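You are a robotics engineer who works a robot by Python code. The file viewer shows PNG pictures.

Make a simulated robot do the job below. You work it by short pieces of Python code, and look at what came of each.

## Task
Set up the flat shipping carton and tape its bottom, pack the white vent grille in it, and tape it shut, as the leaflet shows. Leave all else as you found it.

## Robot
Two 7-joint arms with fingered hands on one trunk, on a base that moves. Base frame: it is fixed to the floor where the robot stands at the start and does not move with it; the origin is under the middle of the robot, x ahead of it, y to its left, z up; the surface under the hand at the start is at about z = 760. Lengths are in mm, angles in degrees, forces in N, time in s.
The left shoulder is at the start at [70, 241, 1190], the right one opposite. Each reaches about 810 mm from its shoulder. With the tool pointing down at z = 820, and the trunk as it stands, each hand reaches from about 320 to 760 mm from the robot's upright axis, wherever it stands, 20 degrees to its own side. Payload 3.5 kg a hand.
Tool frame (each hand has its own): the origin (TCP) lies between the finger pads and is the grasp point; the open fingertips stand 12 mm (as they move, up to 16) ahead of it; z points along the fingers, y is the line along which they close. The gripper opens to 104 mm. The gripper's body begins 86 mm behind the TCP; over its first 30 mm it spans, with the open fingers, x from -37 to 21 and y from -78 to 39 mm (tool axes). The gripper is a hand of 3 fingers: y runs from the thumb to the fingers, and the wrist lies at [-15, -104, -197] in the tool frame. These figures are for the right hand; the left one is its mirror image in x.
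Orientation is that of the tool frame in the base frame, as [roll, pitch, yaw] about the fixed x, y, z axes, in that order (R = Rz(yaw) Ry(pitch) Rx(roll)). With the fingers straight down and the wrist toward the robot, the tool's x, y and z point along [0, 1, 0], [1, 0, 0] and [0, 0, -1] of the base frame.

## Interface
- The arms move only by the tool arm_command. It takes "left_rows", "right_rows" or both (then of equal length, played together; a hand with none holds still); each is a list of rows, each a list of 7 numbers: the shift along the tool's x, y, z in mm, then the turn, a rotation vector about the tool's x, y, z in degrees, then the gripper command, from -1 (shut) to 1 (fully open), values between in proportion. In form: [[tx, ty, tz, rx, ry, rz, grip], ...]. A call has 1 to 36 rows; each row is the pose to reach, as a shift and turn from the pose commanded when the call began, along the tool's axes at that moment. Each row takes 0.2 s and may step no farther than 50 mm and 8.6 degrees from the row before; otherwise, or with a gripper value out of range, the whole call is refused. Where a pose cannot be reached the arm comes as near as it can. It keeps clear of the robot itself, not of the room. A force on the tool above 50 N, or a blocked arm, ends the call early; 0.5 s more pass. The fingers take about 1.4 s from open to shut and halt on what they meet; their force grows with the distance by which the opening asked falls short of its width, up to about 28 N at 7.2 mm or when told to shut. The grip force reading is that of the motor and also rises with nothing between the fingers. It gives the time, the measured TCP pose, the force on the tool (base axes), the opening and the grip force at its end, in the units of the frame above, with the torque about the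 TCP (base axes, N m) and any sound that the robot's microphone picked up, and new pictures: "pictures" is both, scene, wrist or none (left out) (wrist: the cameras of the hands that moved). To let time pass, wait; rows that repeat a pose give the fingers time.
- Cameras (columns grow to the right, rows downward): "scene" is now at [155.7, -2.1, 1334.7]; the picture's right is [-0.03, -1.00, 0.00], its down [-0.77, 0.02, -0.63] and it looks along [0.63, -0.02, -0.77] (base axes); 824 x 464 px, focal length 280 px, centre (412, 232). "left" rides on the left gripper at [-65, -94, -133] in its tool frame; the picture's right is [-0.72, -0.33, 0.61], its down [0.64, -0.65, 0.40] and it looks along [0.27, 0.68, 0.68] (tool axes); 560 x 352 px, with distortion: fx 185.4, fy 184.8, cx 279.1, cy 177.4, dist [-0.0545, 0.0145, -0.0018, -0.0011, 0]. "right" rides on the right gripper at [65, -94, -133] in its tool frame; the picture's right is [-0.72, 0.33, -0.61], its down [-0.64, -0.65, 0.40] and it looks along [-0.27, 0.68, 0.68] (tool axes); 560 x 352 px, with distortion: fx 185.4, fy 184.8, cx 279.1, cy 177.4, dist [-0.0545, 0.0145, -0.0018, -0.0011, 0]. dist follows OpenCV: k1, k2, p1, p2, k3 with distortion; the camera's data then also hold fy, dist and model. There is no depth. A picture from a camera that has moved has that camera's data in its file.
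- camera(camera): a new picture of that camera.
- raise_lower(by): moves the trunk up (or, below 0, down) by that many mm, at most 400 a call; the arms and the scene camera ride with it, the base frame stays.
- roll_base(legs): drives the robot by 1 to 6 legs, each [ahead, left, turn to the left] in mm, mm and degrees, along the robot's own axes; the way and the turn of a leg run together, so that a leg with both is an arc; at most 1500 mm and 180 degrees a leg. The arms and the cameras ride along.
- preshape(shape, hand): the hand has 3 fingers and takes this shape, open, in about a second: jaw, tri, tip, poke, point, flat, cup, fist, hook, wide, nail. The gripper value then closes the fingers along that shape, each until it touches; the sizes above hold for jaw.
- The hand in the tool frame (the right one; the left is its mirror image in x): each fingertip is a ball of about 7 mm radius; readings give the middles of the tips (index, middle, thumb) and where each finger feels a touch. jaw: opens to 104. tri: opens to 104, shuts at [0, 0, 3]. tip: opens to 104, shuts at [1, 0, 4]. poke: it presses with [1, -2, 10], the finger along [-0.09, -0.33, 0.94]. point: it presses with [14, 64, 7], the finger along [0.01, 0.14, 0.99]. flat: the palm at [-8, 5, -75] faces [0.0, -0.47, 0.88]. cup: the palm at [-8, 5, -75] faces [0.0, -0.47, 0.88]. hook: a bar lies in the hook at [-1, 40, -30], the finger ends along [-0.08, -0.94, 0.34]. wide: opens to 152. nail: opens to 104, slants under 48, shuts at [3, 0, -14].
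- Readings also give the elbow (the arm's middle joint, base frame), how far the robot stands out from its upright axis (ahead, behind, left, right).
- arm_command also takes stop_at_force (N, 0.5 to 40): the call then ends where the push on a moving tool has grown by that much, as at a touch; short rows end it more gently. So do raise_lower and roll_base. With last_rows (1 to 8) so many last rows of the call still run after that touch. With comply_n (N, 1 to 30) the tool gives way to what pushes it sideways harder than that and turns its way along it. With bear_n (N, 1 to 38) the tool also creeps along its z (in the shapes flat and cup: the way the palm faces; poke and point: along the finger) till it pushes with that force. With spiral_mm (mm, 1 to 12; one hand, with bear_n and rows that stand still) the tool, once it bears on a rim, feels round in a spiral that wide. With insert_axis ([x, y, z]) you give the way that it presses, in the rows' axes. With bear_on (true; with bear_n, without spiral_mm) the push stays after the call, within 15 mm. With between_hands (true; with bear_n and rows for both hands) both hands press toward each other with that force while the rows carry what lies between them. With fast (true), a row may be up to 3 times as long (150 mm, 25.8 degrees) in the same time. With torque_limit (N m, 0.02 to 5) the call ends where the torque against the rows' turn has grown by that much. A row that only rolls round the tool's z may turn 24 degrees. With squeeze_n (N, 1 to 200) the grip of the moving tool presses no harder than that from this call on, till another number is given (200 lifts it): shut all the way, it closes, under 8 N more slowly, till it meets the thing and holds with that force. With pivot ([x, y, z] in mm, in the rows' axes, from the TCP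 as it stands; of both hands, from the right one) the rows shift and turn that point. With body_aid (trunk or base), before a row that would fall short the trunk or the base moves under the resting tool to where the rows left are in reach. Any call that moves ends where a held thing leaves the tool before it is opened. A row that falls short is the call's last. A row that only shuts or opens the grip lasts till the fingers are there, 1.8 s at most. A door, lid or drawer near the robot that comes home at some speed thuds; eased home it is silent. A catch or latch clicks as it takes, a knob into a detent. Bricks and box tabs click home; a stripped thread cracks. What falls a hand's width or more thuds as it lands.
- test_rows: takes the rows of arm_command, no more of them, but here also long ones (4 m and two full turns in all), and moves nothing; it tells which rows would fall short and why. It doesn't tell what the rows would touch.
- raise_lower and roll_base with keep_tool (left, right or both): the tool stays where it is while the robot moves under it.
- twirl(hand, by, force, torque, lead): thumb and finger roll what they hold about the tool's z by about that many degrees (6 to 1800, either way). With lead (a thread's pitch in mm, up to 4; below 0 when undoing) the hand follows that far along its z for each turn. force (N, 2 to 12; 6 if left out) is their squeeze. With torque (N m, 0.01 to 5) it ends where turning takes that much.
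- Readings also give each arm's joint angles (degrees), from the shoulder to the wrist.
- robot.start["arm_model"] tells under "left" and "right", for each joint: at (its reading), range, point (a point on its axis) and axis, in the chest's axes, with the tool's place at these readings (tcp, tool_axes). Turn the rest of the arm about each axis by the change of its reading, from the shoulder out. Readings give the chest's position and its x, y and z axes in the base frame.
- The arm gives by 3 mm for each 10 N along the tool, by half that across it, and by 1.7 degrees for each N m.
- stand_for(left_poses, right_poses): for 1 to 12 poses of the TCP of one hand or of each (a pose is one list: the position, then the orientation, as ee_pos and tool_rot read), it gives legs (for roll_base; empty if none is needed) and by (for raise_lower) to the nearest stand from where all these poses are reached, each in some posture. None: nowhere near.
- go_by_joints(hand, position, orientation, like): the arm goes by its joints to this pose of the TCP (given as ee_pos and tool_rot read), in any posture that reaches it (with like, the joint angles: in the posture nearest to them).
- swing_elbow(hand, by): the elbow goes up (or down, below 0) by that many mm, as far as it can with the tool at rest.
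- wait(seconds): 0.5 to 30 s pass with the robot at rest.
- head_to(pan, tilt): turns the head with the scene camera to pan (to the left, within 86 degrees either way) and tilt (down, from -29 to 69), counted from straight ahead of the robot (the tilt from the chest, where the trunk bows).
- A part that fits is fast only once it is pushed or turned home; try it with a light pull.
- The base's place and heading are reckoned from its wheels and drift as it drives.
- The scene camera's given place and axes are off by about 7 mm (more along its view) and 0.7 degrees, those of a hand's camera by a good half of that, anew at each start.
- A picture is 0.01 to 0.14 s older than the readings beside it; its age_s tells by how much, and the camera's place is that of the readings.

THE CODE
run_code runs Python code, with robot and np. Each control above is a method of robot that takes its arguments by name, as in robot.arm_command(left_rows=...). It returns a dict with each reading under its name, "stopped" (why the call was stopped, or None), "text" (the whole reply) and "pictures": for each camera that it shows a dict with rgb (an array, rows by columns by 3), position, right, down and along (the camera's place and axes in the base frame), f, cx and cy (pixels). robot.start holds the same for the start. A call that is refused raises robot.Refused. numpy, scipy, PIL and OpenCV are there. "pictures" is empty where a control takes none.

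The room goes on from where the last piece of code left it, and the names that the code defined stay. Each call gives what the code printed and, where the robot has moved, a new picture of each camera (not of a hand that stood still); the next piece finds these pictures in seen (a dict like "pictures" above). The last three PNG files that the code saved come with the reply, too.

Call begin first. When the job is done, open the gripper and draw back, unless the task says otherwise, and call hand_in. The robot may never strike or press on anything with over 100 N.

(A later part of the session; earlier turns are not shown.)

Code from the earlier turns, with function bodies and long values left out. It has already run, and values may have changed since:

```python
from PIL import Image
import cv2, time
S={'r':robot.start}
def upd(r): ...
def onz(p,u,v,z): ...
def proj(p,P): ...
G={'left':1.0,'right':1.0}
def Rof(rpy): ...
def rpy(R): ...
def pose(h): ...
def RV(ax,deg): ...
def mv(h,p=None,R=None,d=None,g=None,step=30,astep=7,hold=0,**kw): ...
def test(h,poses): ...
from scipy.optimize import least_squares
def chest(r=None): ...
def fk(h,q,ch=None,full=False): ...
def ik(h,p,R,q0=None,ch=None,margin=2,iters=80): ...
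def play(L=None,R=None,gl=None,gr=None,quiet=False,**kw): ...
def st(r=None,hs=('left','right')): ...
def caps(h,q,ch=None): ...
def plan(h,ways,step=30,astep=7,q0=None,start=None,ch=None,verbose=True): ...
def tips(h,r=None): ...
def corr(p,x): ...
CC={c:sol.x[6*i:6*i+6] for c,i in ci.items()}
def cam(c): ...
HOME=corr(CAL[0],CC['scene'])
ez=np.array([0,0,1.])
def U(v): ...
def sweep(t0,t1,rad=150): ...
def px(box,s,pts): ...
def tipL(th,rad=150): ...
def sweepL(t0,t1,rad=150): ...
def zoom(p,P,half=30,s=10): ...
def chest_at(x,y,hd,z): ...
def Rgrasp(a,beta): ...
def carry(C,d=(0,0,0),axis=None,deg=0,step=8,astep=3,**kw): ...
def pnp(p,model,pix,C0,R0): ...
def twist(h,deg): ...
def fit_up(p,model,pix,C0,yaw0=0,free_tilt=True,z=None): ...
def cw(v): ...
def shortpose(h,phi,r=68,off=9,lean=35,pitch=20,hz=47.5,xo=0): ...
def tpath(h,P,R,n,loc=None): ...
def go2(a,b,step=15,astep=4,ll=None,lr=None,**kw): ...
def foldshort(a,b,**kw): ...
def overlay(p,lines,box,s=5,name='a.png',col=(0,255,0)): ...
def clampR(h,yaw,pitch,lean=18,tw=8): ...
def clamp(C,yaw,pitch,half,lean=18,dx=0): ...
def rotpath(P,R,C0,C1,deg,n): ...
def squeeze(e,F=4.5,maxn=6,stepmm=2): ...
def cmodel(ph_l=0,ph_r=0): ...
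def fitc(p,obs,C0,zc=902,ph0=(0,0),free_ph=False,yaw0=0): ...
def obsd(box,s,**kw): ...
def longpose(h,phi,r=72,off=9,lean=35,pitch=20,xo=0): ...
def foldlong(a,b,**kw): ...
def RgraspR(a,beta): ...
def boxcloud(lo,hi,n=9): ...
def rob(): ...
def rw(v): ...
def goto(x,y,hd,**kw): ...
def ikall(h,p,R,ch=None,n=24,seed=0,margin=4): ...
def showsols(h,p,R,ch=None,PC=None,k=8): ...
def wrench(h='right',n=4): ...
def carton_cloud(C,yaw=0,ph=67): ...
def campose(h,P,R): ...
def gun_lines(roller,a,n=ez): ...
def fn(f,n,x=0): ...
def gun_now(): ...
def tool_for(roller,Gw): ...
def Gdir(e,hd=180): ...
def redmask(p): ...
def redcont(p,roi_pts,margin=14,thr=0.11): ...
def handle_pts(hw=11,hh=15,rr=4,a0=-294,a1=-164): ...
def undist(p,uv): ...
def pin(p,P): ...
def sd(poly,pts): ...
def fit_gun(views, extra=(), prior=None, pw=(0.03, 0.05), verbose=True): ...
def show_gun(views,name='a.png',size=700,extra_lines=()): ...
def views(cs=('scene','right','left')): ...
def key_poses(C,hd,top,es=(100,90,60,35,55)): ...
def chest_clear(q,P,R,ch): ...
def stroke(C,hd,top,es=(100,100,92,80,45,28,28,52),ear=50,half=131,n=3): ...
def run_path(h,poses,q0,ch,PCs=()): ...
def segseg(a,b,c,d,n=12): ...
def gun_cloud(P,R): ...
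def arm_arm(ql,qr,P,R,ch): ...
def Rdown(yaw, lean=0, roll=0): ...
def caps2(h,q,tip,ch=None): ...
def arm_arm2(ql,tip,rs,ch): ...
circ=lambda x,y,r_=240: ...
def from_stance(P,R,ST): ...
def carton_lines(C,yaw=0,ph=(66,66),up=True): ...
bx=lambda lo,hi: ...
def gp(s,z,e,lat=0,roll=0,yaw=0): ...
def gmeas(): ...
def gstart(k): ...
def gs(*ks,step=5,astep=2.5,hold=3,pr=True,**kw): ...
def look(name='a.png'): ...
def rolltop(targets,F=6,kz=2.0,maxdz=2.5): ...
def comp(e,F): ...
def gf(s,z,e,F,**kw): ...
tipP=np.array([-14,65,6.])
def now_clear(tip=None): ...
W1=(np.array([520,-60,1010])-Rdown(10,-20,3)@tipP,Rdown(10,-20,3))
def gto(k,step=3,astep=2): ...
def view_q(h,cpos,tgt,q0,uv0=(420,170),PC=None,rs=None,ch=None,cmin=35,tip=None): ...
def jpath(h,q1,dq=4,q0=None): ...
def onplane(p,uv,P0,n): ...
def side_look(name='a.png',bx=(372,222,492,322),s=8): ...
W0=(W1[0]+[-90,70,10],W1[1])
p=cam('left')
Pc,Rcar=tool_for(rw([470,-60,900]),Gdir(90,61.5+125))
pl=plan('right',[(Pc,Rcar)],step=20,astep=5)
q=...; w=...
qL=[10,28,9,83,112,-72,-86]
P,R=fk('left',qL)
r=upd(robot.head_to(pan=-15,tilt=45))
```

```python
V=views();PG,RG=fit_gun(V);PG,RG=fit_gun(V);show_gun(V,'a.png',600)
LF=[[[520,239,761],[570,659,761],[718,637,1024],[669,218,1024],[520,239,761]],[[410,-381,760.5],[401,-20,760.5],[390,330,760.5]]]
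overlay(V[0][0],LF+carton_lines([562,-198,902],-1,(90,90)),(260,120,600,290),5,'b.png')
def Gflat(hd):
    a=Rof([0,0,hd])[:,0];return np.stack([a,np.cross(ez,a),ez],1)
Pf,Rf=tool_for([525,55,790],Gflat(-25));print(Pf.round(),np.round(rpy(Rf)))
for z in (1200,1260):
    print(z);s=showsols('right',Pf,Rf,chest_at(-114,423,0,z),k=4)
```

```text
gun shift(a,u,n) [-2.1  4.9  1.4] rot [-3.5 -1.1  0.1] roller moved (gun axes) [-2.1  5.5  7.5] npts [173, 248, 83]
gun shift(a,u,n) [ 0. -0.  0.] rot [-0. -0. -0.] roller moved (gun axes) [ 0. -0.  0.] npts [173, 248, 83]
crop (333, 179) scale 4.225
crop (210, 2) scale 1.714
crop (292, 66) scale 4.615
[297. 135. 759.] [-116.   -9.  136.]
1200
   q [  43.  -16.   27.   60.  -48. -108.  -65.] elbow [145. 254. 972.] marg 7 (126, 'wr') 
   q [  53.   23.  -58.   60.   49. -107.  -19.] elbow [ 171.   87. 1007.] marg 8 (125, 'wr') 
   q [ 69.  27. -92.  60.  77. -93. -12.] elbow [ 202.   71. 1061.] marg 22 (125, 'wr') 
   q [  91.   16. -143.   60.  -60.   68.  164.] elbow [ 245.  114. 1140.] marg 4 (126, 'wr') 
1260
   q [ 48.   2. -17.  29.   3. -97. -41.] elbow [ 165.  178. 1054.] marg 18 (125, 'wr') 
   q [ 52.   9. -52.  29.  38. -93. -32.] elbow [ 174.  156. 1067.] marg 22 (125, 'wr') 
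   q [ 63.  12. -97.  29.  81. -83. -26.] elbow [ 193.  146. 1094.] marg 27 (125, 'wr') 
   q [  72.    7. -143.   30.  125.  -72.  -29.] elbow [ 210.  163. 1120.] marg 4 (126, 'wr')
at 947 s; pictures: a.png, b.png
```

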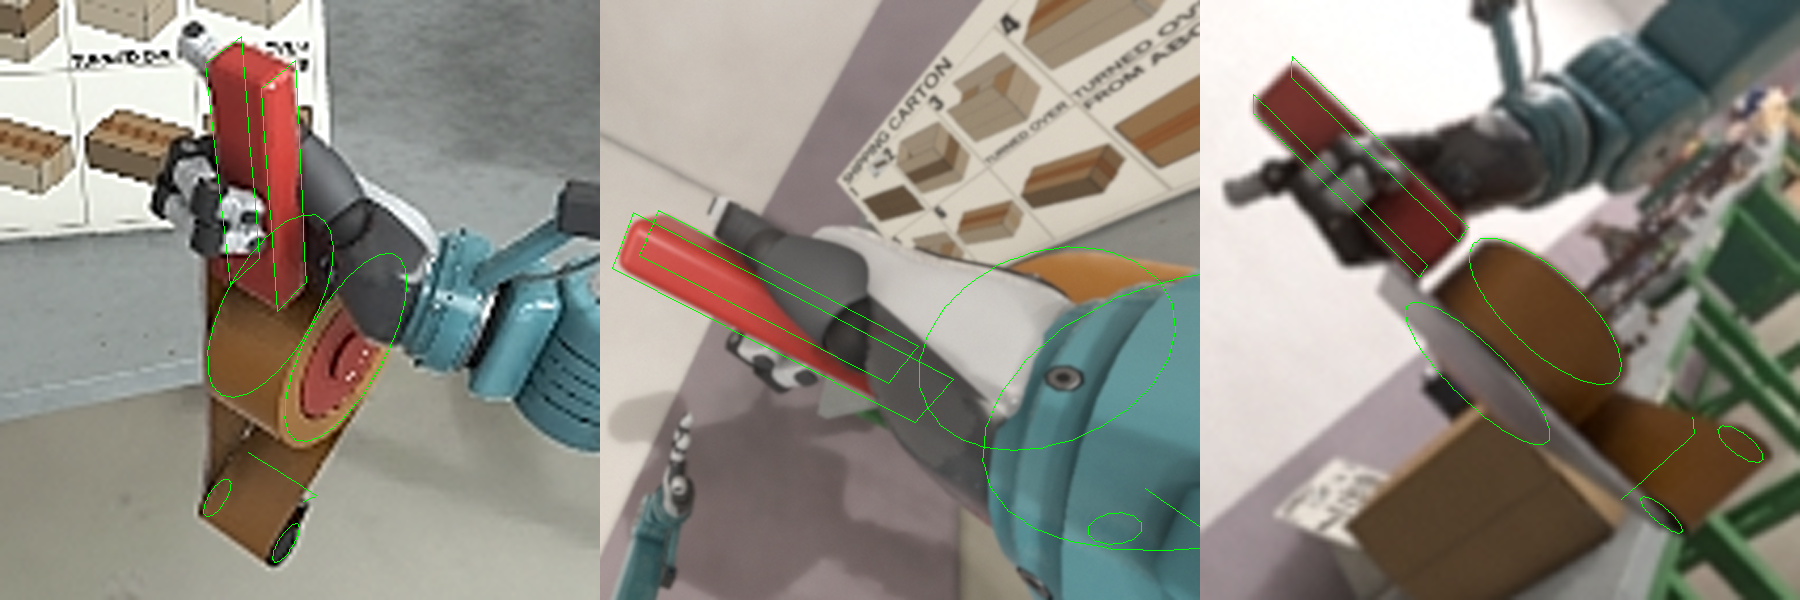

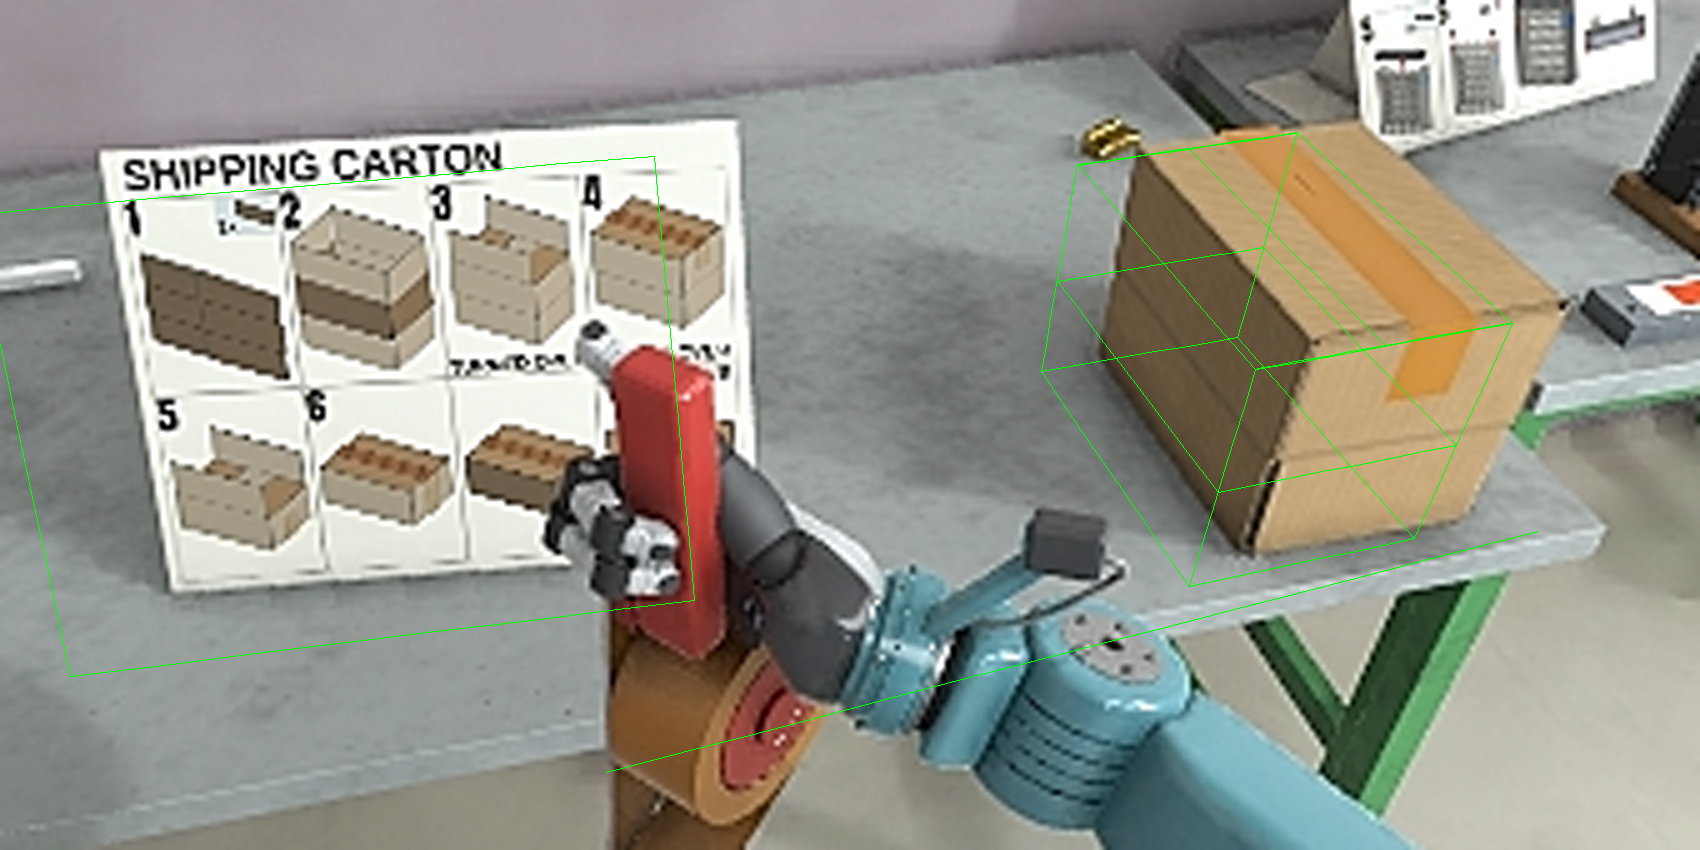

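```python
print([k for k in S['r']])
LM=dict(lbr=[520,239,761],lbl=[570,659,761],ltl=[718,637,1024],ltr=[669,218,1024],tfr=[410,-381,760.5],hinge=[1024,-235,768])
overlay(HOME,[[v] for v in LM.values()],(0,0,824,464),2,'a.png');
```

```text
['stopped', 'text', 'time_s', 'left_ee_pos', 'left_tool_rot', 'left_force', 'left_wrist_torque', 'left_gripper_width', 'left_grip_force', 'left_shape', 'left_fingertips', 'left_joint angles', 'left_elbow', 'right_ee_pos', 'right_tool_rot', 'right_force', 'right_wrist_torque', 'right_gripper_width', 'right_grip_force', 'right_shape', 'right_fingertips', 'right_touch', 'right_joint angles', 'right_elbow', 'trunk travel left (down, up)', 'robot x, y, heading', 'stands out', 'chest position', 'chest axes', 'head pan, tilt', 'pictures']
at 947 s; pictures: a.png
```

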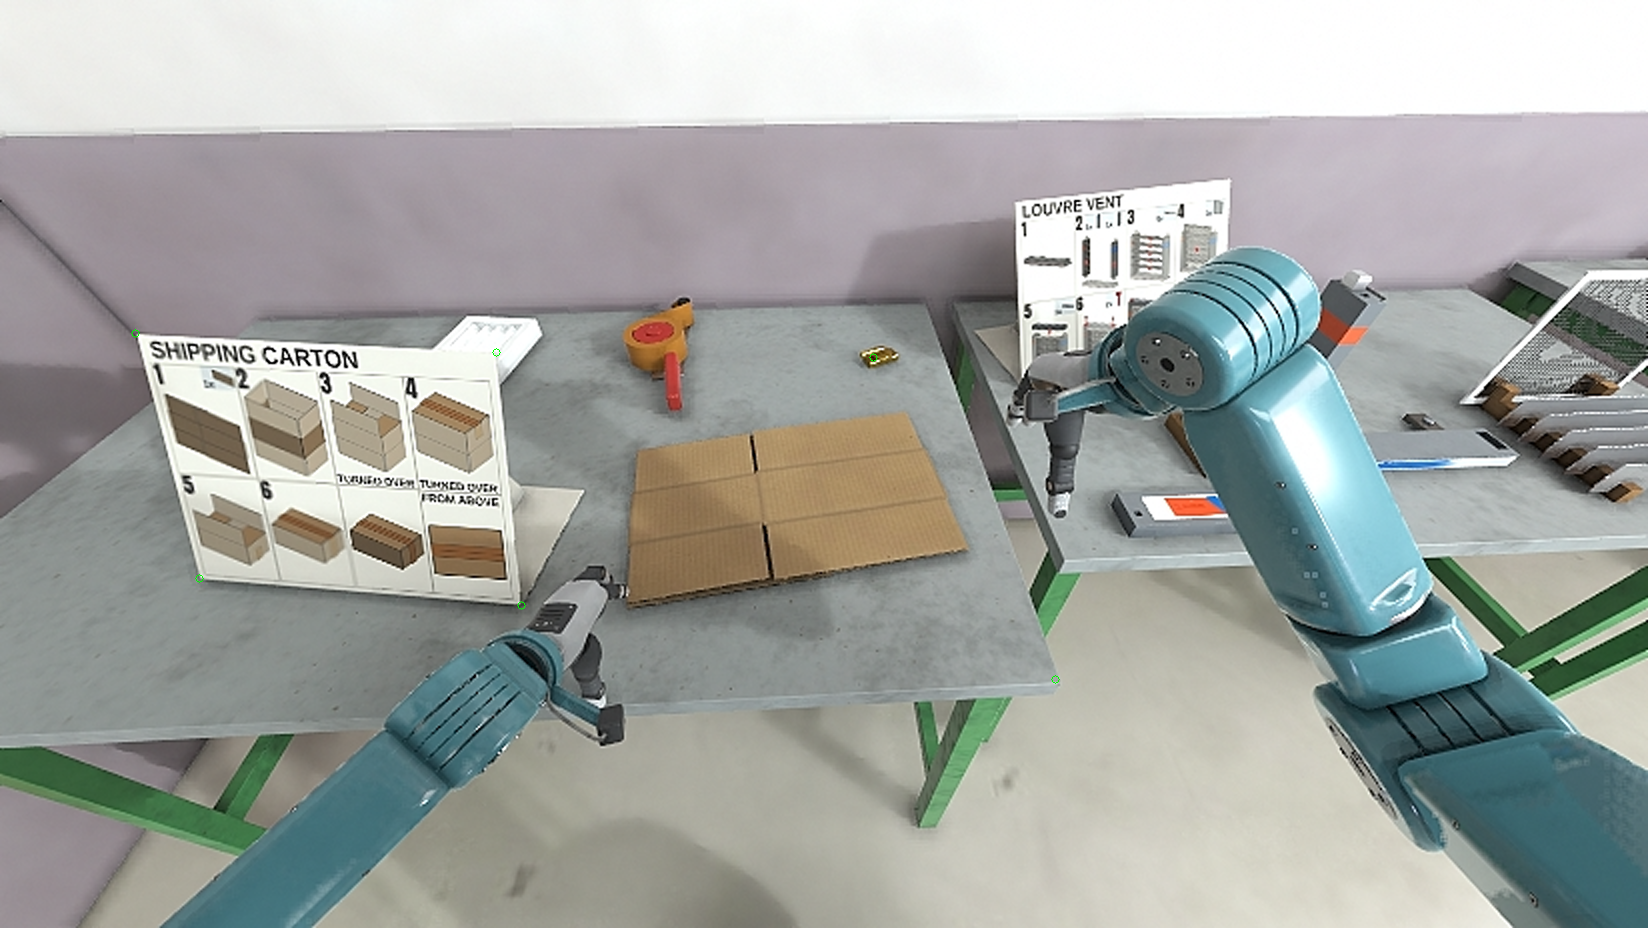

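```python
LM={k:np.array(v,float) for k,v in LM.items()}
LM['tbr']=onz(HOME,925/2-.25,304/2-.25,760.5);LM['hinge']=onz(HOME,879/2-.25,356/2-.25,768);LM['foot']=onz(HOME,584/2-.25,490/2-.25,762);LM['nfl']=onz(HOME,1060/2-.25,562/2-.25,760.5)
print({k:v.round() for k,v in LM.items()})
DR=dict(a=0.,t=np.zeros(3))
def _R(): return Rof([0,0,DR['a']])
def xf_r(r,Rz,t,a):
    for h in ('left','right'):
        for k in ('ee_pos','elbow'):
            if h+'_'+k in r: r[h+'_'+k]=[round(float(v),1) for v in Rz@np.array(r[h+'_'+k])+t]
        for k in ('force','wrist_torque','mean force'):
            if h+'_'+k in r: r[h+'_'+k]=[round(float(v),2) for v in Rz@np.array(r[h+'_'+k])]
        q=list(r[h+'_tool_rot']);q[2]=round(float((q[2]+a+180)%360-180),2);r[h+'_tool_rot']=q
    x,y,hd=r['robot x, y, heading'];o=Rz@[x,y,0]+t;r['robot x, y, heading']=[round(float(o[0]),1),round(float(o[1]),1),round(float(hd+a),2)]
    r['chest position']=[round(float(v),1) for v in Rz@np.array(r['chest position'])+t];r['chest axes']=(np.array(r['chest axes'])@Rz.T).tolist()
def upd(r):
    if not r.get('_w'): xf_r(r,_R(),DR['t'],DR['a']);r['_w']=1
    S['r']=r;return r
corr0=corr
def xf_p(p,Rz,t):
    q=dict(p);q['position']=Rz@np.array(p['position'])+t
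    for k in ('right','down','along'): q[k]=Rz@np.array(p[k])
    return q
def corr(p,x): return xf_p(corr0(p,x),_R(),DR['t'])
_known=set(robot.start.keys())|{'off','_w'}
def st(r=None,hs=('left','right')):
    r=r or S['r']
    if r.get('stopped'): print('STOPPED:',r['stopped'])
    for h in hs: print(h[0].upper(),r[h+'_ee_pos'],r[h+'_tool_rot'],'F',r.get(h+'_mean force',r[h+'_force']),'T',r[h+'_wrist_torque'],'w',r[h+'_gripper_width'],'gf',r[h+'_grip_force'],'q',[int(round(a)) for a in r[h+'_joint angles']],'touch',r.get(h+'_touch'))
    for k in r:
        if k not in _known and 'joints allow' not in k and 'touch' not in k and 'mean force' not in k: print('  ',k,':',r[k])
def reloc(p,obs):
    def f(x): return (proj(xf_p(p,Rof([0,0,x[2]]),np.array([x[0],x[1],0])),[LM[k] for k in obs])-np.array(list(obs.values()))).ravel()
    s=least_squares(f,[0,0,0.]);x=s.x;Rz=Rof([0,0,x[2]]);t=np.array([x[0],x[1],0]);print('drift',x.round(2),'res',s.fun.round(1))
    DR['a']+=x[2];DR['t']=Rz@DR['t']+t;xf_r(S['r'],Rz,t,x[2]);S['r']['_w']=1;print('base now',S['r']['robot x, y, heading']);return xf_p(p,Rz,t)
def gbj(h,P,R,like=None):
    Rz=_R();kw={} if like is None else dict(like=[float(a) for a in like])
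    return upd(robot.go_by_joints(hand=h,position=[float(a) for a in Rz.T@(np.array(P)-DR['t'])],orientation=[float(a) for a in rpy(Rz.T@R)],**kw))
def head(pan,tilt):
    r=upd(robot.head_to(pan=pan,tilt=tilt));return corr(r['pictures']['scene'],CC['scene'])
def lm_show(p,name='a.png',h=16,s=10):
    ims=[];bxs={}
    for k,v in LM.items():
        if (v-p['position'])@p['along']<50: continue
        uv=proj(p,v)[0];H,W=p['rgb'].shape[:2]
        if h<uv[0]<W-h and h<uv[1]<H-h:
            b=(int(uv[0])-h,int(uv[1])-h,int(uv[0])+h,int(uv[1])+h);im=overlay(p,[[v]],b,s,None);cv2.putText(im,k,(3,18),0,.6,(255,0,0),2);ims.append(im);bxs[k]=b
    n=len(ims);ims+=[np.zeros_like(ims[0])]*(-n%5);Image.fromarray(np.vstack([np.hstack(ims[i:i+5]) for i in range(0,len(ims),5)])).save(name)
    w=2*h*s;names=list(bxs)
    def conv(**kw): return {k:px(bxs[k],s,[(u-w*(names.index(k)%5),v-w*(names.index(k)//5))])[0] for k,(u,v) in kw.items()}
    return conv
pS4=reloc(V[0][0],obsd((260,120),5,lbl=(172,591),ltl=(100,152),ltr=(738,121),tfr=(1603,527),tbr=(1135,50),hinge=(1111,138)))
cv_=lm_show(pS4)
```

```text
{'lbr': array([520., 239., 761.]), 'lbl': array([570., 659., 761.]), 'ltl': array([ 718.,  637., 1024.]), 'ltr': array([ 669.,  218., 1024.]), 'tfr': array([ 410., -381.,  760.]), 'hinge': array([1030., -246.,  768.]), 'tbr': array([1233., -365.,  760.]), 'foot': array([709., 215., 762.]), 'nfl': array([ 565., -436.,  760.])}
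drift [-19.94  21.18   3.9 ] res [-0.7  0.5  0.1 -0.3  0.8 -0.4 -0.4 -0.2  0.4 -0.  -0.1  0.3]
base now [-312.0, 417.2, 3.0]
at 947 s; pictures: a.png
```

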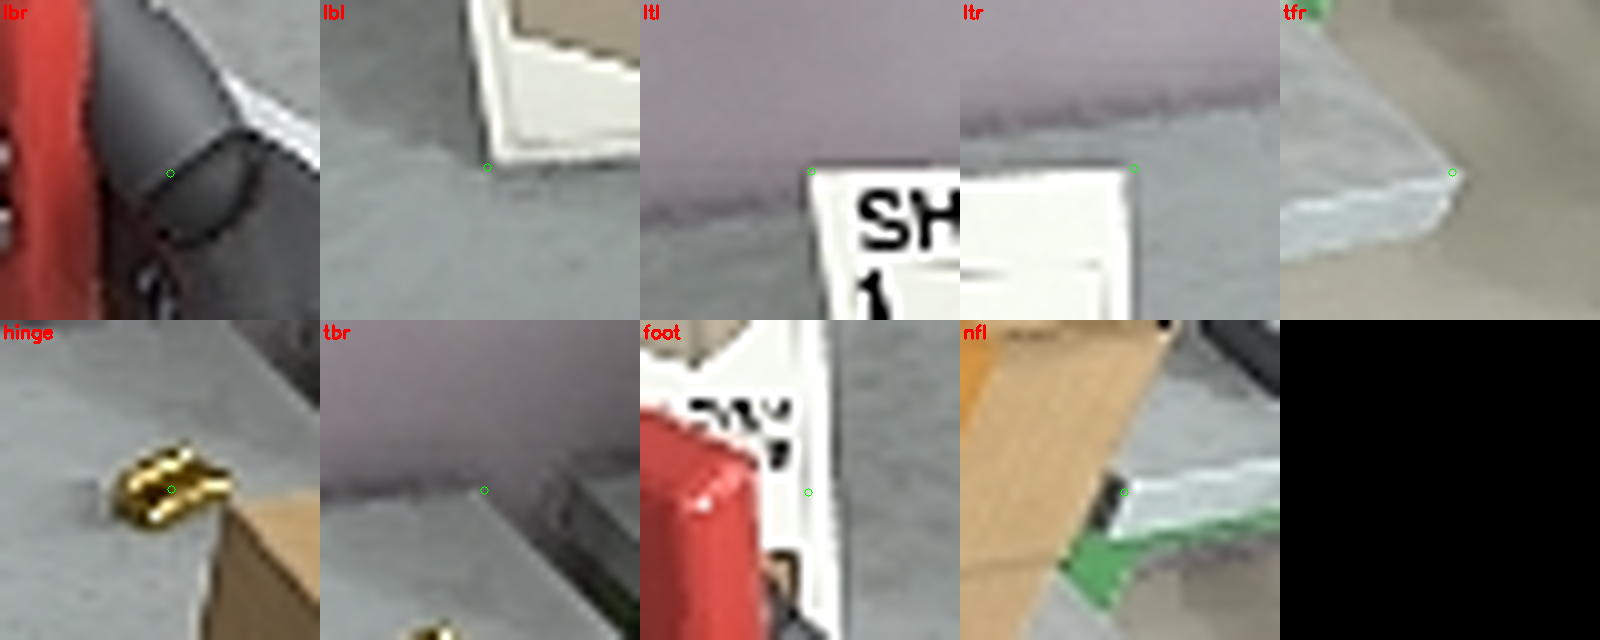

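```python
r=upd(robot.raise_lower(by=-110));print(r['chest position'])
STG=(-114,423,0)
Ph,Rh_=from_stance(*tool_for([525,55,870],Gflat(-25)),STG)
pl=plan('right',[(Ph,Rh_)],step=20,astep=5);q=S['r']['right_joint angles']
for P,R in pl[::3]+[pl[-1]]:
    q,e=ik('right',P,R,q);g=gun_cloud(P,R);print(P.round(),q.round(),round(e,1),'roller',(P+R@PG).round(),'gun xmax',g[:,0].max().round(),'zmin',g[:,2].min().round(),round(chest_clear(q,P,R,chest())))
print(test('right',pl))
```

```text
[-271.1, 417.2, 1213.3]
  [114. 151. 839.] q [  62.   28.  -67.   69.   63. -111.  -12.] err 0.0 leaflet (320, 'wr')
[ 164.  398. 1025.] [ 18.  14. -13.  95. 111. -50.  18.] 0.0 roller [158. 341. 788.] gun xmax 258.0 zmin 787.0 213
[ 159.  370. 1004.] [ 24.  22. -15.  90. 111. -61.  19.] 0.2 roller [173. 271. 783.] gun xmax 275.0 zmin 778.0 246
[153. 343. 984.] [ 32.  27. -19.  84. 110. -73.  17.] 0.2 roller [194. 208. 785.] gun xmax 291.0 zmin 777.0 265
[147. 315. 963.] [ 40.  30. -25.  77. 107. -84.  14.] 0.1 roller [219. 155. 795.] gun xmax 305.0 zmin 782.0 279
[142. 288. 942.] [ 48.  31. -31.  71. 102. -93.   9.] 0.1 roller [246. 114. 809.] gun xmax 319.0 zmin 792.0 288
[136. 260. 922.] [  54.   31.  -38.   66.   96. -100.    4.] 0.1 roller [274.  85. 825.] gun xmax 328.0 zmin 805.0 284
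[130. 233. 901.] [  59.   30.  -45.   64.   88. -106.   -1.] 0.1 roller [299.  68. 842.] gun xmax 333.0 zmin 819.0 273
[125. 206. 880.] [  61.   29.  -52.   64.   80. -109.   -6.] 0.1 roller [321.  64. 857.] gun xmax 334.0 zmin 831.0 259
[119. 178. 860.] [  62.   29.  -60.   66.   72. -110.  -10.] 0.1 roller [337.  69. 867.] gun xmax 342.0 zmin 839.0 245
[114. 151. 839.] [  62.   28.  -67.   69.   64. -111.  -12.] 0.0 roller [345.  83. 870.] gun xmax 345.0 zmin 842.0 230
[114. 151. 839.] [  62.   28.  -67.   69.   64. -111.  -12.] 0.0 roller [345.  83. 870.] gun xmax 345.0 zmin 842.0 230
every row is in reach
right fingertips at the last pose, as now bent (base frame): [[172.0, 150.0, 874.0], [187.0, 143.0, 873.0], [149.0, 200.0, 820.0]]
at 949 s; pictures: scene, right, left
```

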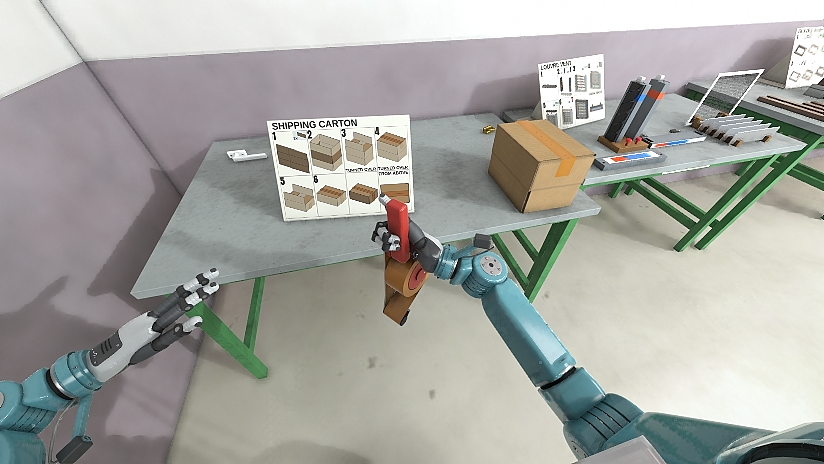

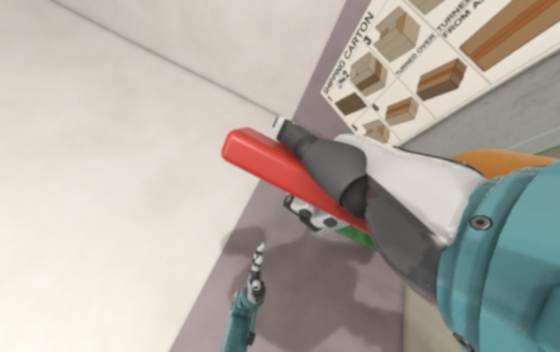

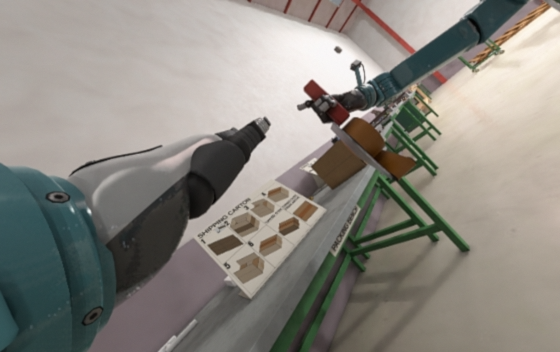

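```python
r=play(R=pl+[pl[-1]]*2)
head(-25,52)
V=views();PG,RG=fit_gun(V);show_gun(V,'a.png',600);g,Gw=gun_now();print(g.round(),Gw.round(2))
```

```text
R [114.4, 150.5, 837.4] [-116.1, -8.4, 139.8] F [-0.05, 0.13, -4.2] T [-0.12, 0.57, -0.01] w 0.0 gf 28.2 q [67, 30, -76, 69, 70, -107, -10] touch [[6.9, -13.1, -55.0], [-10.2, -10.0, -61.3], [16.9, -13.0, -78.5]]
gun shift(a,u,n) [1.7 0.7 1.8] rot [-3.3  4.3  2.1] roller moved (gun axes) [  2.1   8.3 -12.8] npts [83, 253, 38]
crop (355, 150) scale 4.839
crop (210, 2) scale 1.714
crop (328, 84) scale 6.0
[351.  93. 856.] [[ 0.94  0.33  0.09]
 [-0.33  0.94  0.02]
 [-0.08 -0.05  1.  ]]
at 957 s; pictures: scene, right, a.png
```

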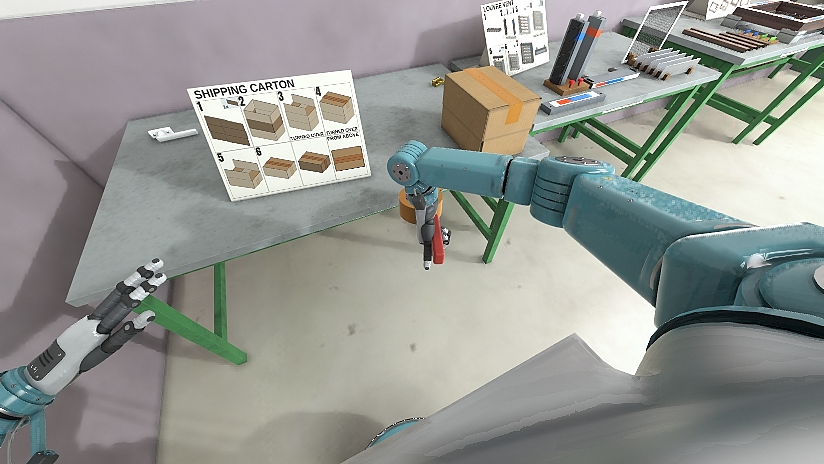

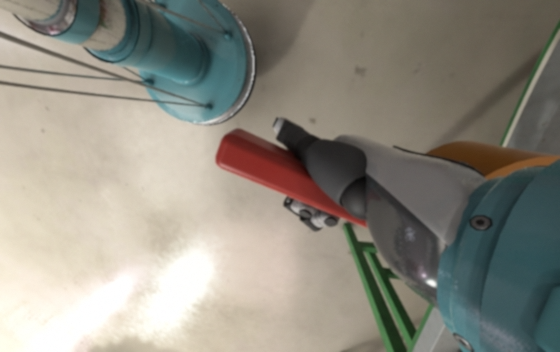

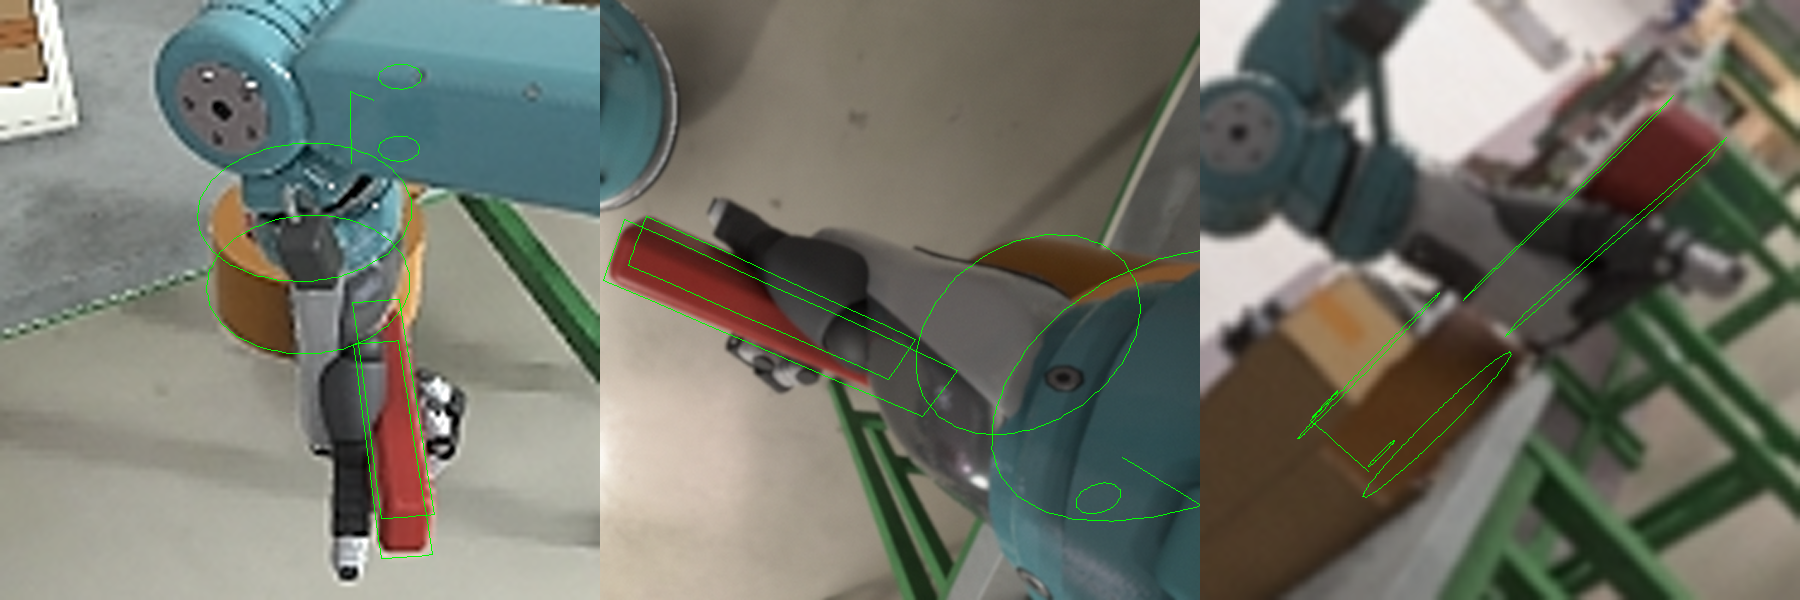

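```python
r=mv('right',d=[0,0,15],quiet=True)
r=goto(-125,423,0,stop_at_force=6)
p=head(-25,52);pS5=p
g,Gw=gun_now();print(g.round(),tips('right').round())
overlay(p,LF+gun_lines(np.array([525,55,789.]),Gflat(-25)[:,0]),(250,80,560,300),5,'a.png');
```

```text
base [-133.7, 420.6, -0.5] None chest [-88.7, 418.6, 1216.2]
[515.  59. 871.] [[308. 160. 889.]
 [325. 154. 887.]
 [284. 210. 835.]]
at 963 s; pictures: scene, right, left, a.png
```

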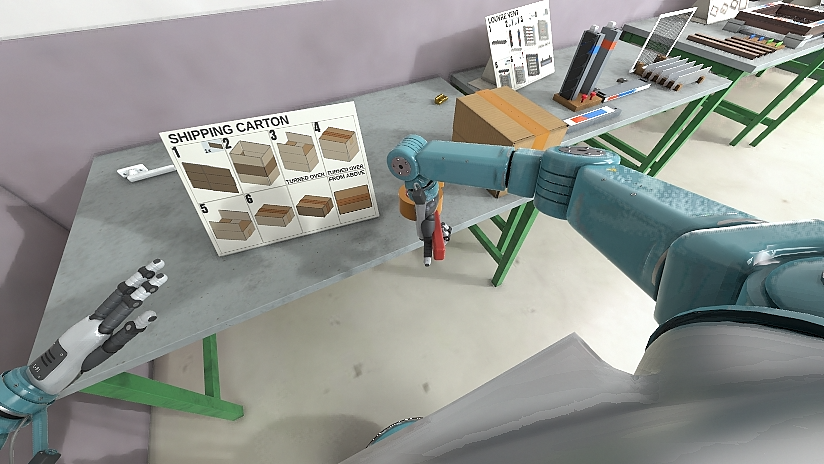

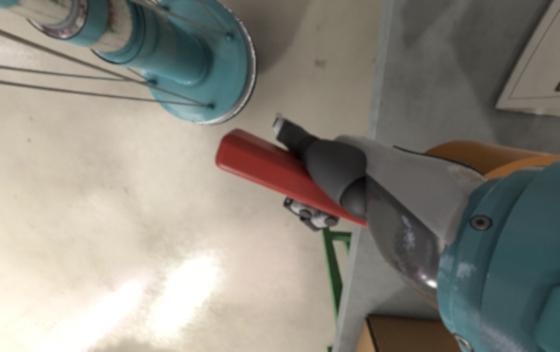

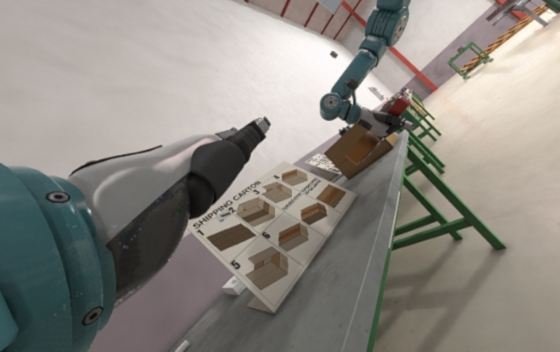

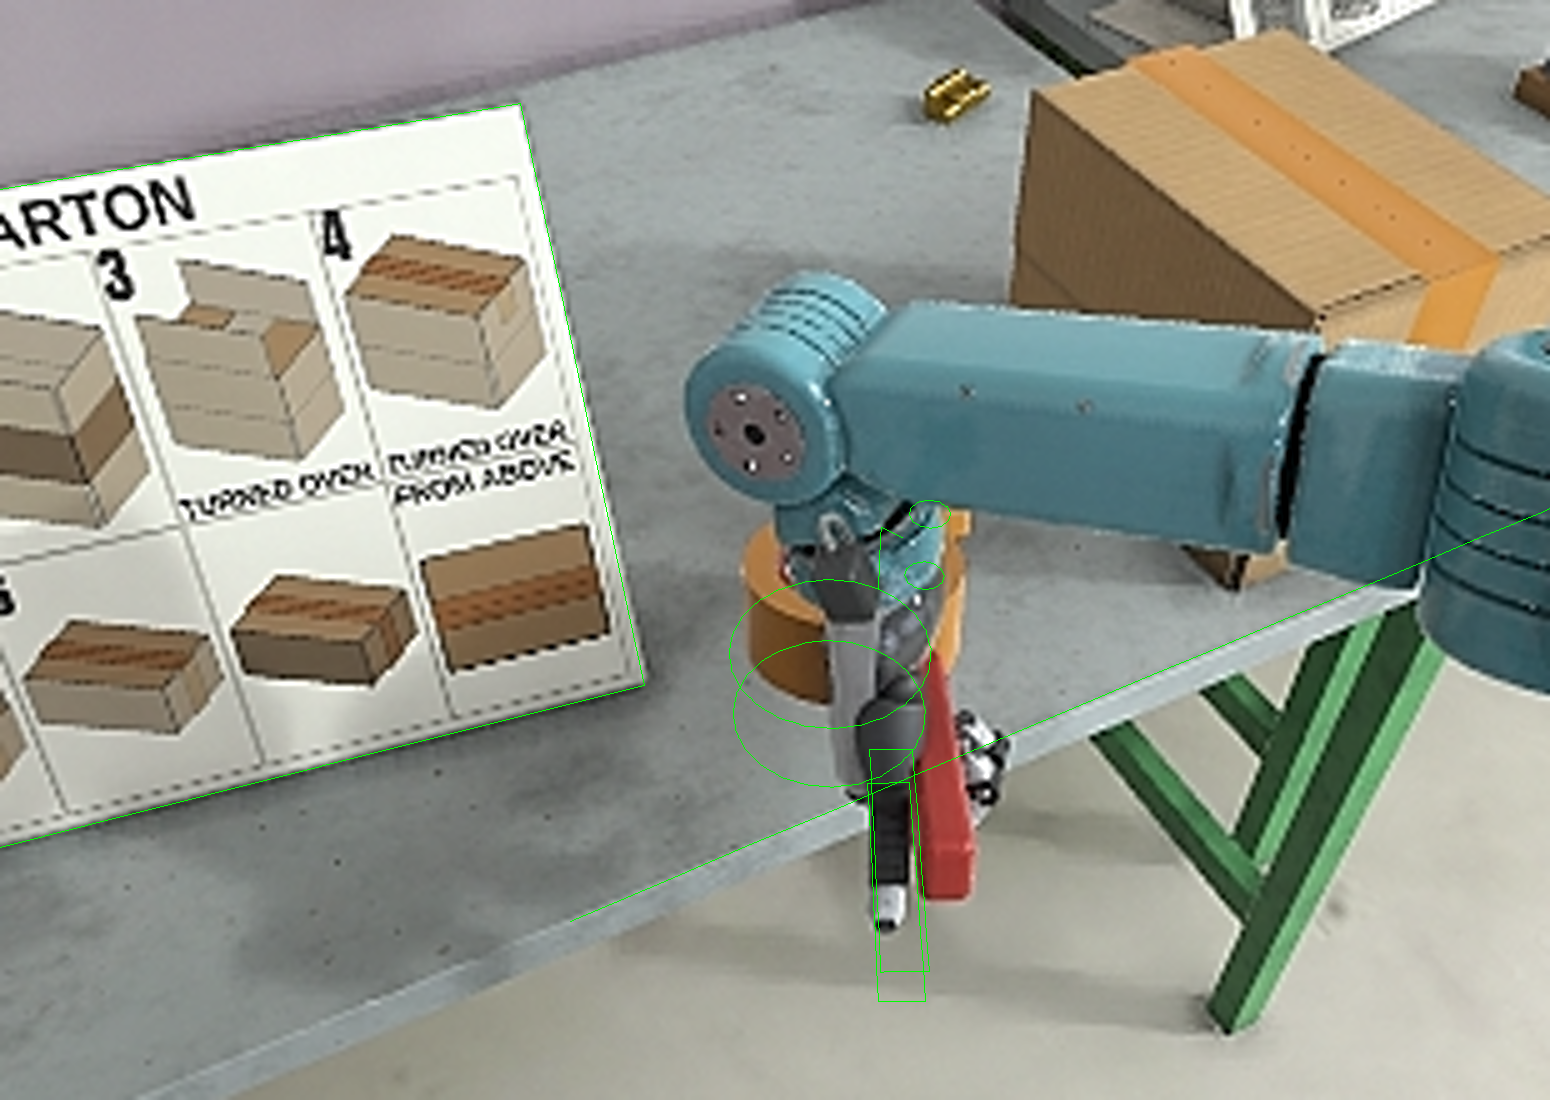

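```python
Pf2=Pf+[8,0,0]
r=mv('right',Pf2+[0,0,45],Rf,step=8,hold=2)
for k in range(12):
    r=mv('right',d=[0,0,-6 if k<5 else -3],step=3,hold=3,quiet=True);print(r['right_ee_pos'],r['right_mean force'],r['right_wrist_torque'])
    if r['right_mean force'][2]>-0.6: break
V=views();Pg,Rg=fit_gun(V);P,R=pose('right');print((P+R@Pg).round(),(R@Rg).round(2))
```

```text
R [303.5, 134.3, 803.4] [-116.7, -8.7, 136.6] F [0.28, 0.02, -4.77] T [-0.02, 0.56, -0.01] w 0.0 gf 27.6 q [68, 22, -80, 52, 70, -100, -18] touch [[6.4, -12.9, -54.9], [-9.6, -11.3, -60.4], [17.4, -12.6, -78.3]]
[305.3, 134.4, 798.9] [0.04, -0.12, -4.15] [-0.08, 0.54, 0.0]
[305.0, 134.4, 792.1] [-0.27, -0.09, -3.01] [-0.23, 0.23, 0.01]
[305.3, 134.6, 787.1] [-0.5, 0.55, -1.5] [-0.27, -0.02, 0.06]
[305.5, 133.3, 778.8] [0.1, 0.04, -1.22] [-0.28, -0.18, 0.03]
[305.7, 134.4, 775.1] [-0.5, 0.49, -1.04] [-0.32, -0.14, 0.01]
[305.2, 134.7, 771.5] [0.57, -0.22, -0.68] [-0.36, -0.13, 0.02]
[305.7, 133.1, 768.1] [-0.73, 0.6, -0.64] [-0.33, -0.21, 0.04]
[304.8, 133.7, 765.0] [-0.61, 0.57, -0.49] [-0.34, -0.23, 0.08]
gun shift(a,u,n) [-2.2 -1.7 -3.3] rot [ 2.4 -2.1 -2.1] roller moved (gun axes) [-3.5 -9.6  3.2] npts [78, 253, 64]
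[531.  53. 788.] [[ 0.91  0.42  0.04]
 [-0.42  0.91  0.  ]
 [-0.04 -0.02  1.  ]]
at 975 s; pictures: scene, right
```

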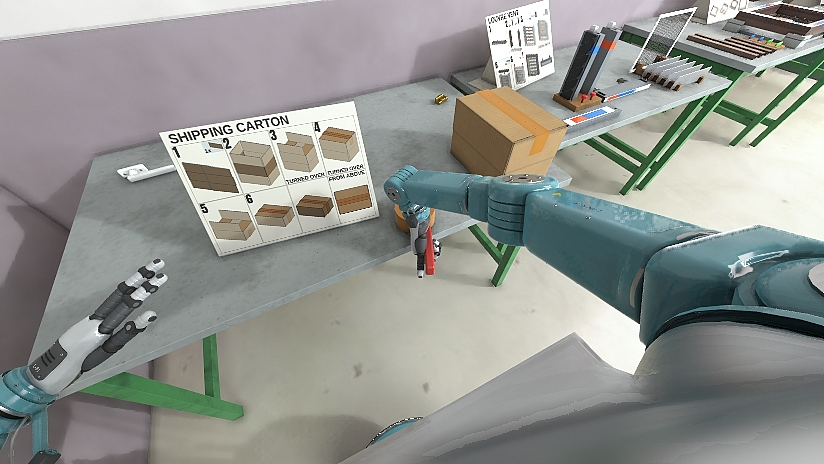

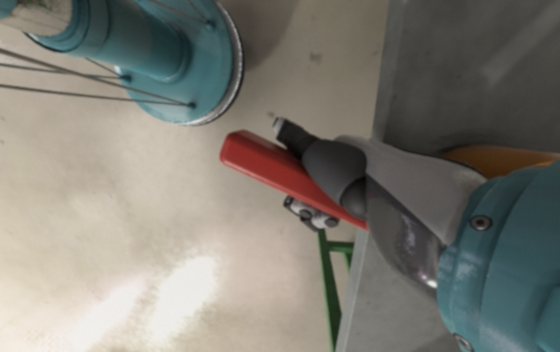

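```python
for k in range(4):
    r=mv('right',d=[0,0,-2.5],step=3,hold=3,quiet=True);print(r['right_ee_pos'],r['right_mean force'],r['right_wrist_torque'])
    if r['right_mean force'][2]>0.3: break
HOLD1=pose('right');QHOLD1=list(r['right_joint angles'])
P,R=pose('right')
for g_ in (-0.8,-0.5,-0.1,0.4,1.0):
    r=play(R=[(P,R)]*3,gr=g_,quiet=True);P,R=pose('right');print(g_,r['right_gripper_width'],r.get('right_mean force'),r['right_wrist_torque'],r.get('right_touch'),r.get('heard'))
V=views();Pg,Rg=fit_gun(V,prior=(Pg,Rg));P,R=pose('right');g,Gw=P+R@Pg,R@Rg;print(g.round(),Gw.round(2));print(((tips('right')-g)@Gw).round())
sv=(PG,RG);PG,RG=Pg,Rg;show_gun(V,'a.png',600);PG,RG=sv
```

```text
[305.1, 133.8, 763.5] [-0.66, 0.6, -0.26] [-0.36, -0.26, 0.13]
[305.9, 134.0, 760.1] [-0.16, 0.37, -0.31] [-0.32, -0.27, 0.02]
[305.0, 133.9, 757.8] [-1.0, 0.42, 0.75] [-0.25, -0.37, 0.1]
-0.8 7.7 [0.62, -0.07, 3.03] [-0.04, 0.02, -0.02] [[7.7, 3.2, -47.6], [-8.4, 7.9, -49.2], [26.1, -1.0, -67.1]] None
-0.5 10.6 [1.57, 0.33, 2.4] [-0.06, -0.04, 0.02] [[9.0, 6.8, -44.8], None, [27.6, 0.7, -67.1]] None
-0.1 18.1 [0.1, 0.52, 1.52] [-0.02, -0.0, -0.02] [None, None, [20.5, -8.5, -69.4]] None
0.4 27.7 [0.44, 0.79, 0.03] [-0.0, 0.01, 0.01] [None, None, [26.2, -2.5, -64.0]] None
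1.0 40.1 [0.36, 0.65, -0.13] [0.01, 0.0, 0.0] [None, None, [22.3, -5.7, -65.4]] None
gun shift(a,u,n) [ 1.3 -4.3  0.2] rot [-7.8 -2.6  1.4] roller moved (gun axes) [ 1.7  2.  13.5] npts [80, 261, 68]
[534.  56. 795.] [[ 0.92  0.39  0.05]
 [-0.39  0.91  0.14]
 [ 0.01 -0.15  0.99]]
[[-242.   22.  -52.]
 [-228.   14.  -64.]
 [-273.   61.  -42.]]
crop (352, 164) scale 4.839
crop (210, 2) scale 1.714
crop (341, 110) scale 6.0
at 983 s; pictures: scene, right, a.png
```

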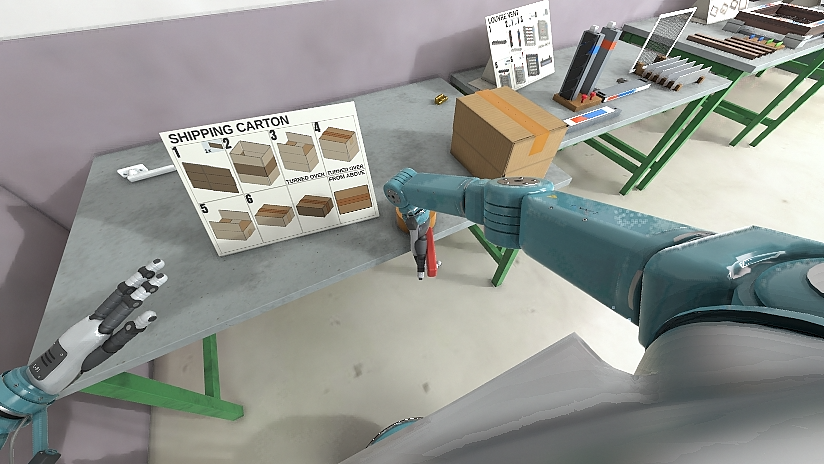

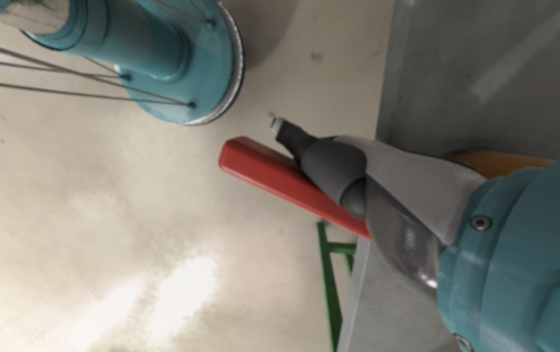

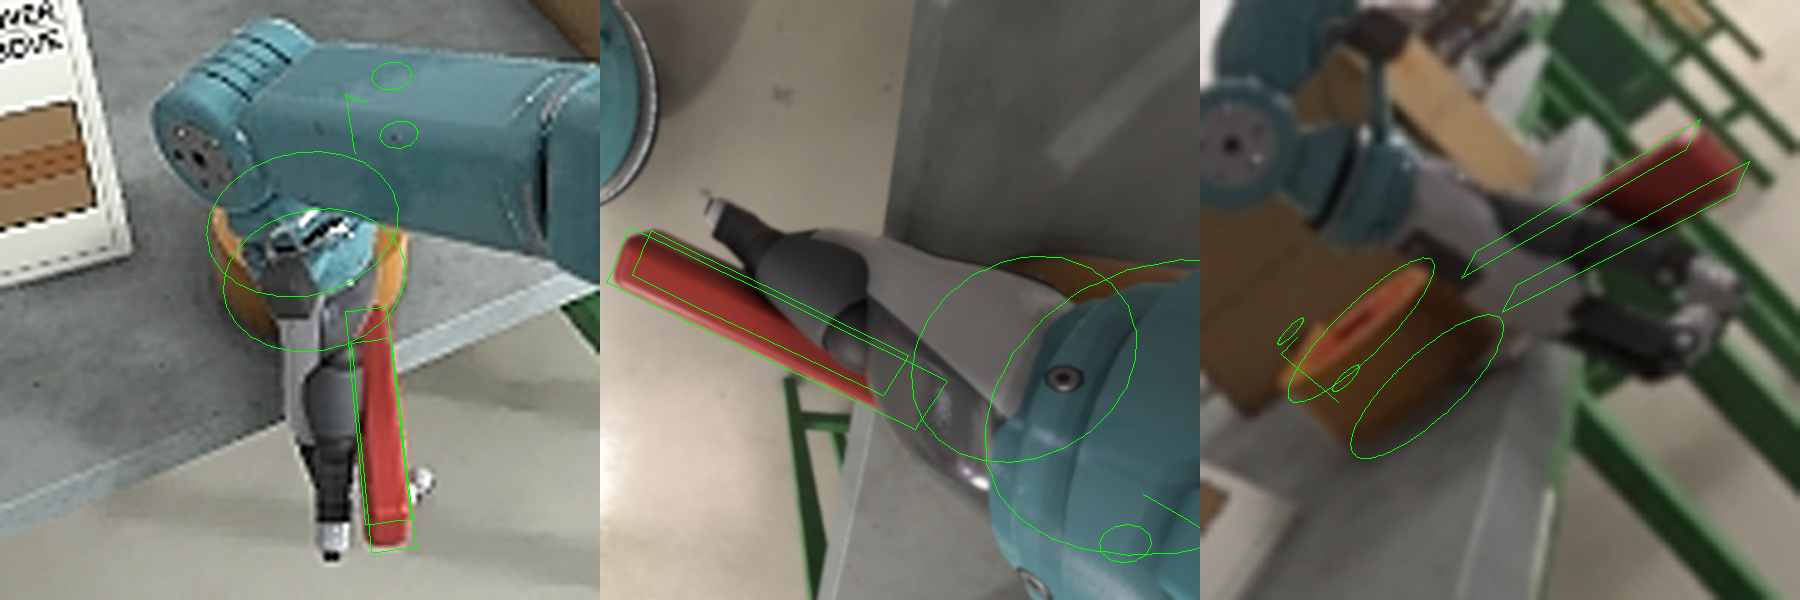

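```python
OPEN1=pose('right');ga_=U([Gw[0,0],Gw[1,0],0]);gu_=np.cross(ez,ga_)
for d in (6*gu_-6*ga_+3*ez,14*gu_-14*ga_,36*gu_-18*ga_):
    r=mv('right',d=d,step=4,hold=2,quiet=True,stop_at_force=3);print(r['right_mean force'] if 'right_mean force' in r else r['right_force'],r.get('right_touch'),r['stopped'])
print(((tips('right')-g)@np.stack([ga_,gu_,ez],1)).round())
OUT1=pose('right')
r=mv('right',d=-20*ga_+110*ez,step=12,quiet=True,stop_at_force=3);st(r,['right'])
UP1=pose('right');QUP1=list(r['right_joint angles']);BASE1=list(r['robot x, y, heading']);CH1=chest()[0][2]
```

```text
[-0.42, 0.0, -0.08] None None
[0.15, -0.23, 0.06] None None
[0.27, -0.57, -0.29] None None
[[-279.   69.  -57.]
 [-266.   59.  -67.]
 [-308.  110.  -54.]]
R [273.2, 208.5, 868.7] [-116.6, -8.5, 136.7] F [0.9, 0.06, 0.4] T [0.0, -0.01, -0.01] w 40.1 gf 0.0 q [72, 23, -82, 72, 78, -108, 1] touch None
at 994 s; pictures: scene, right
```

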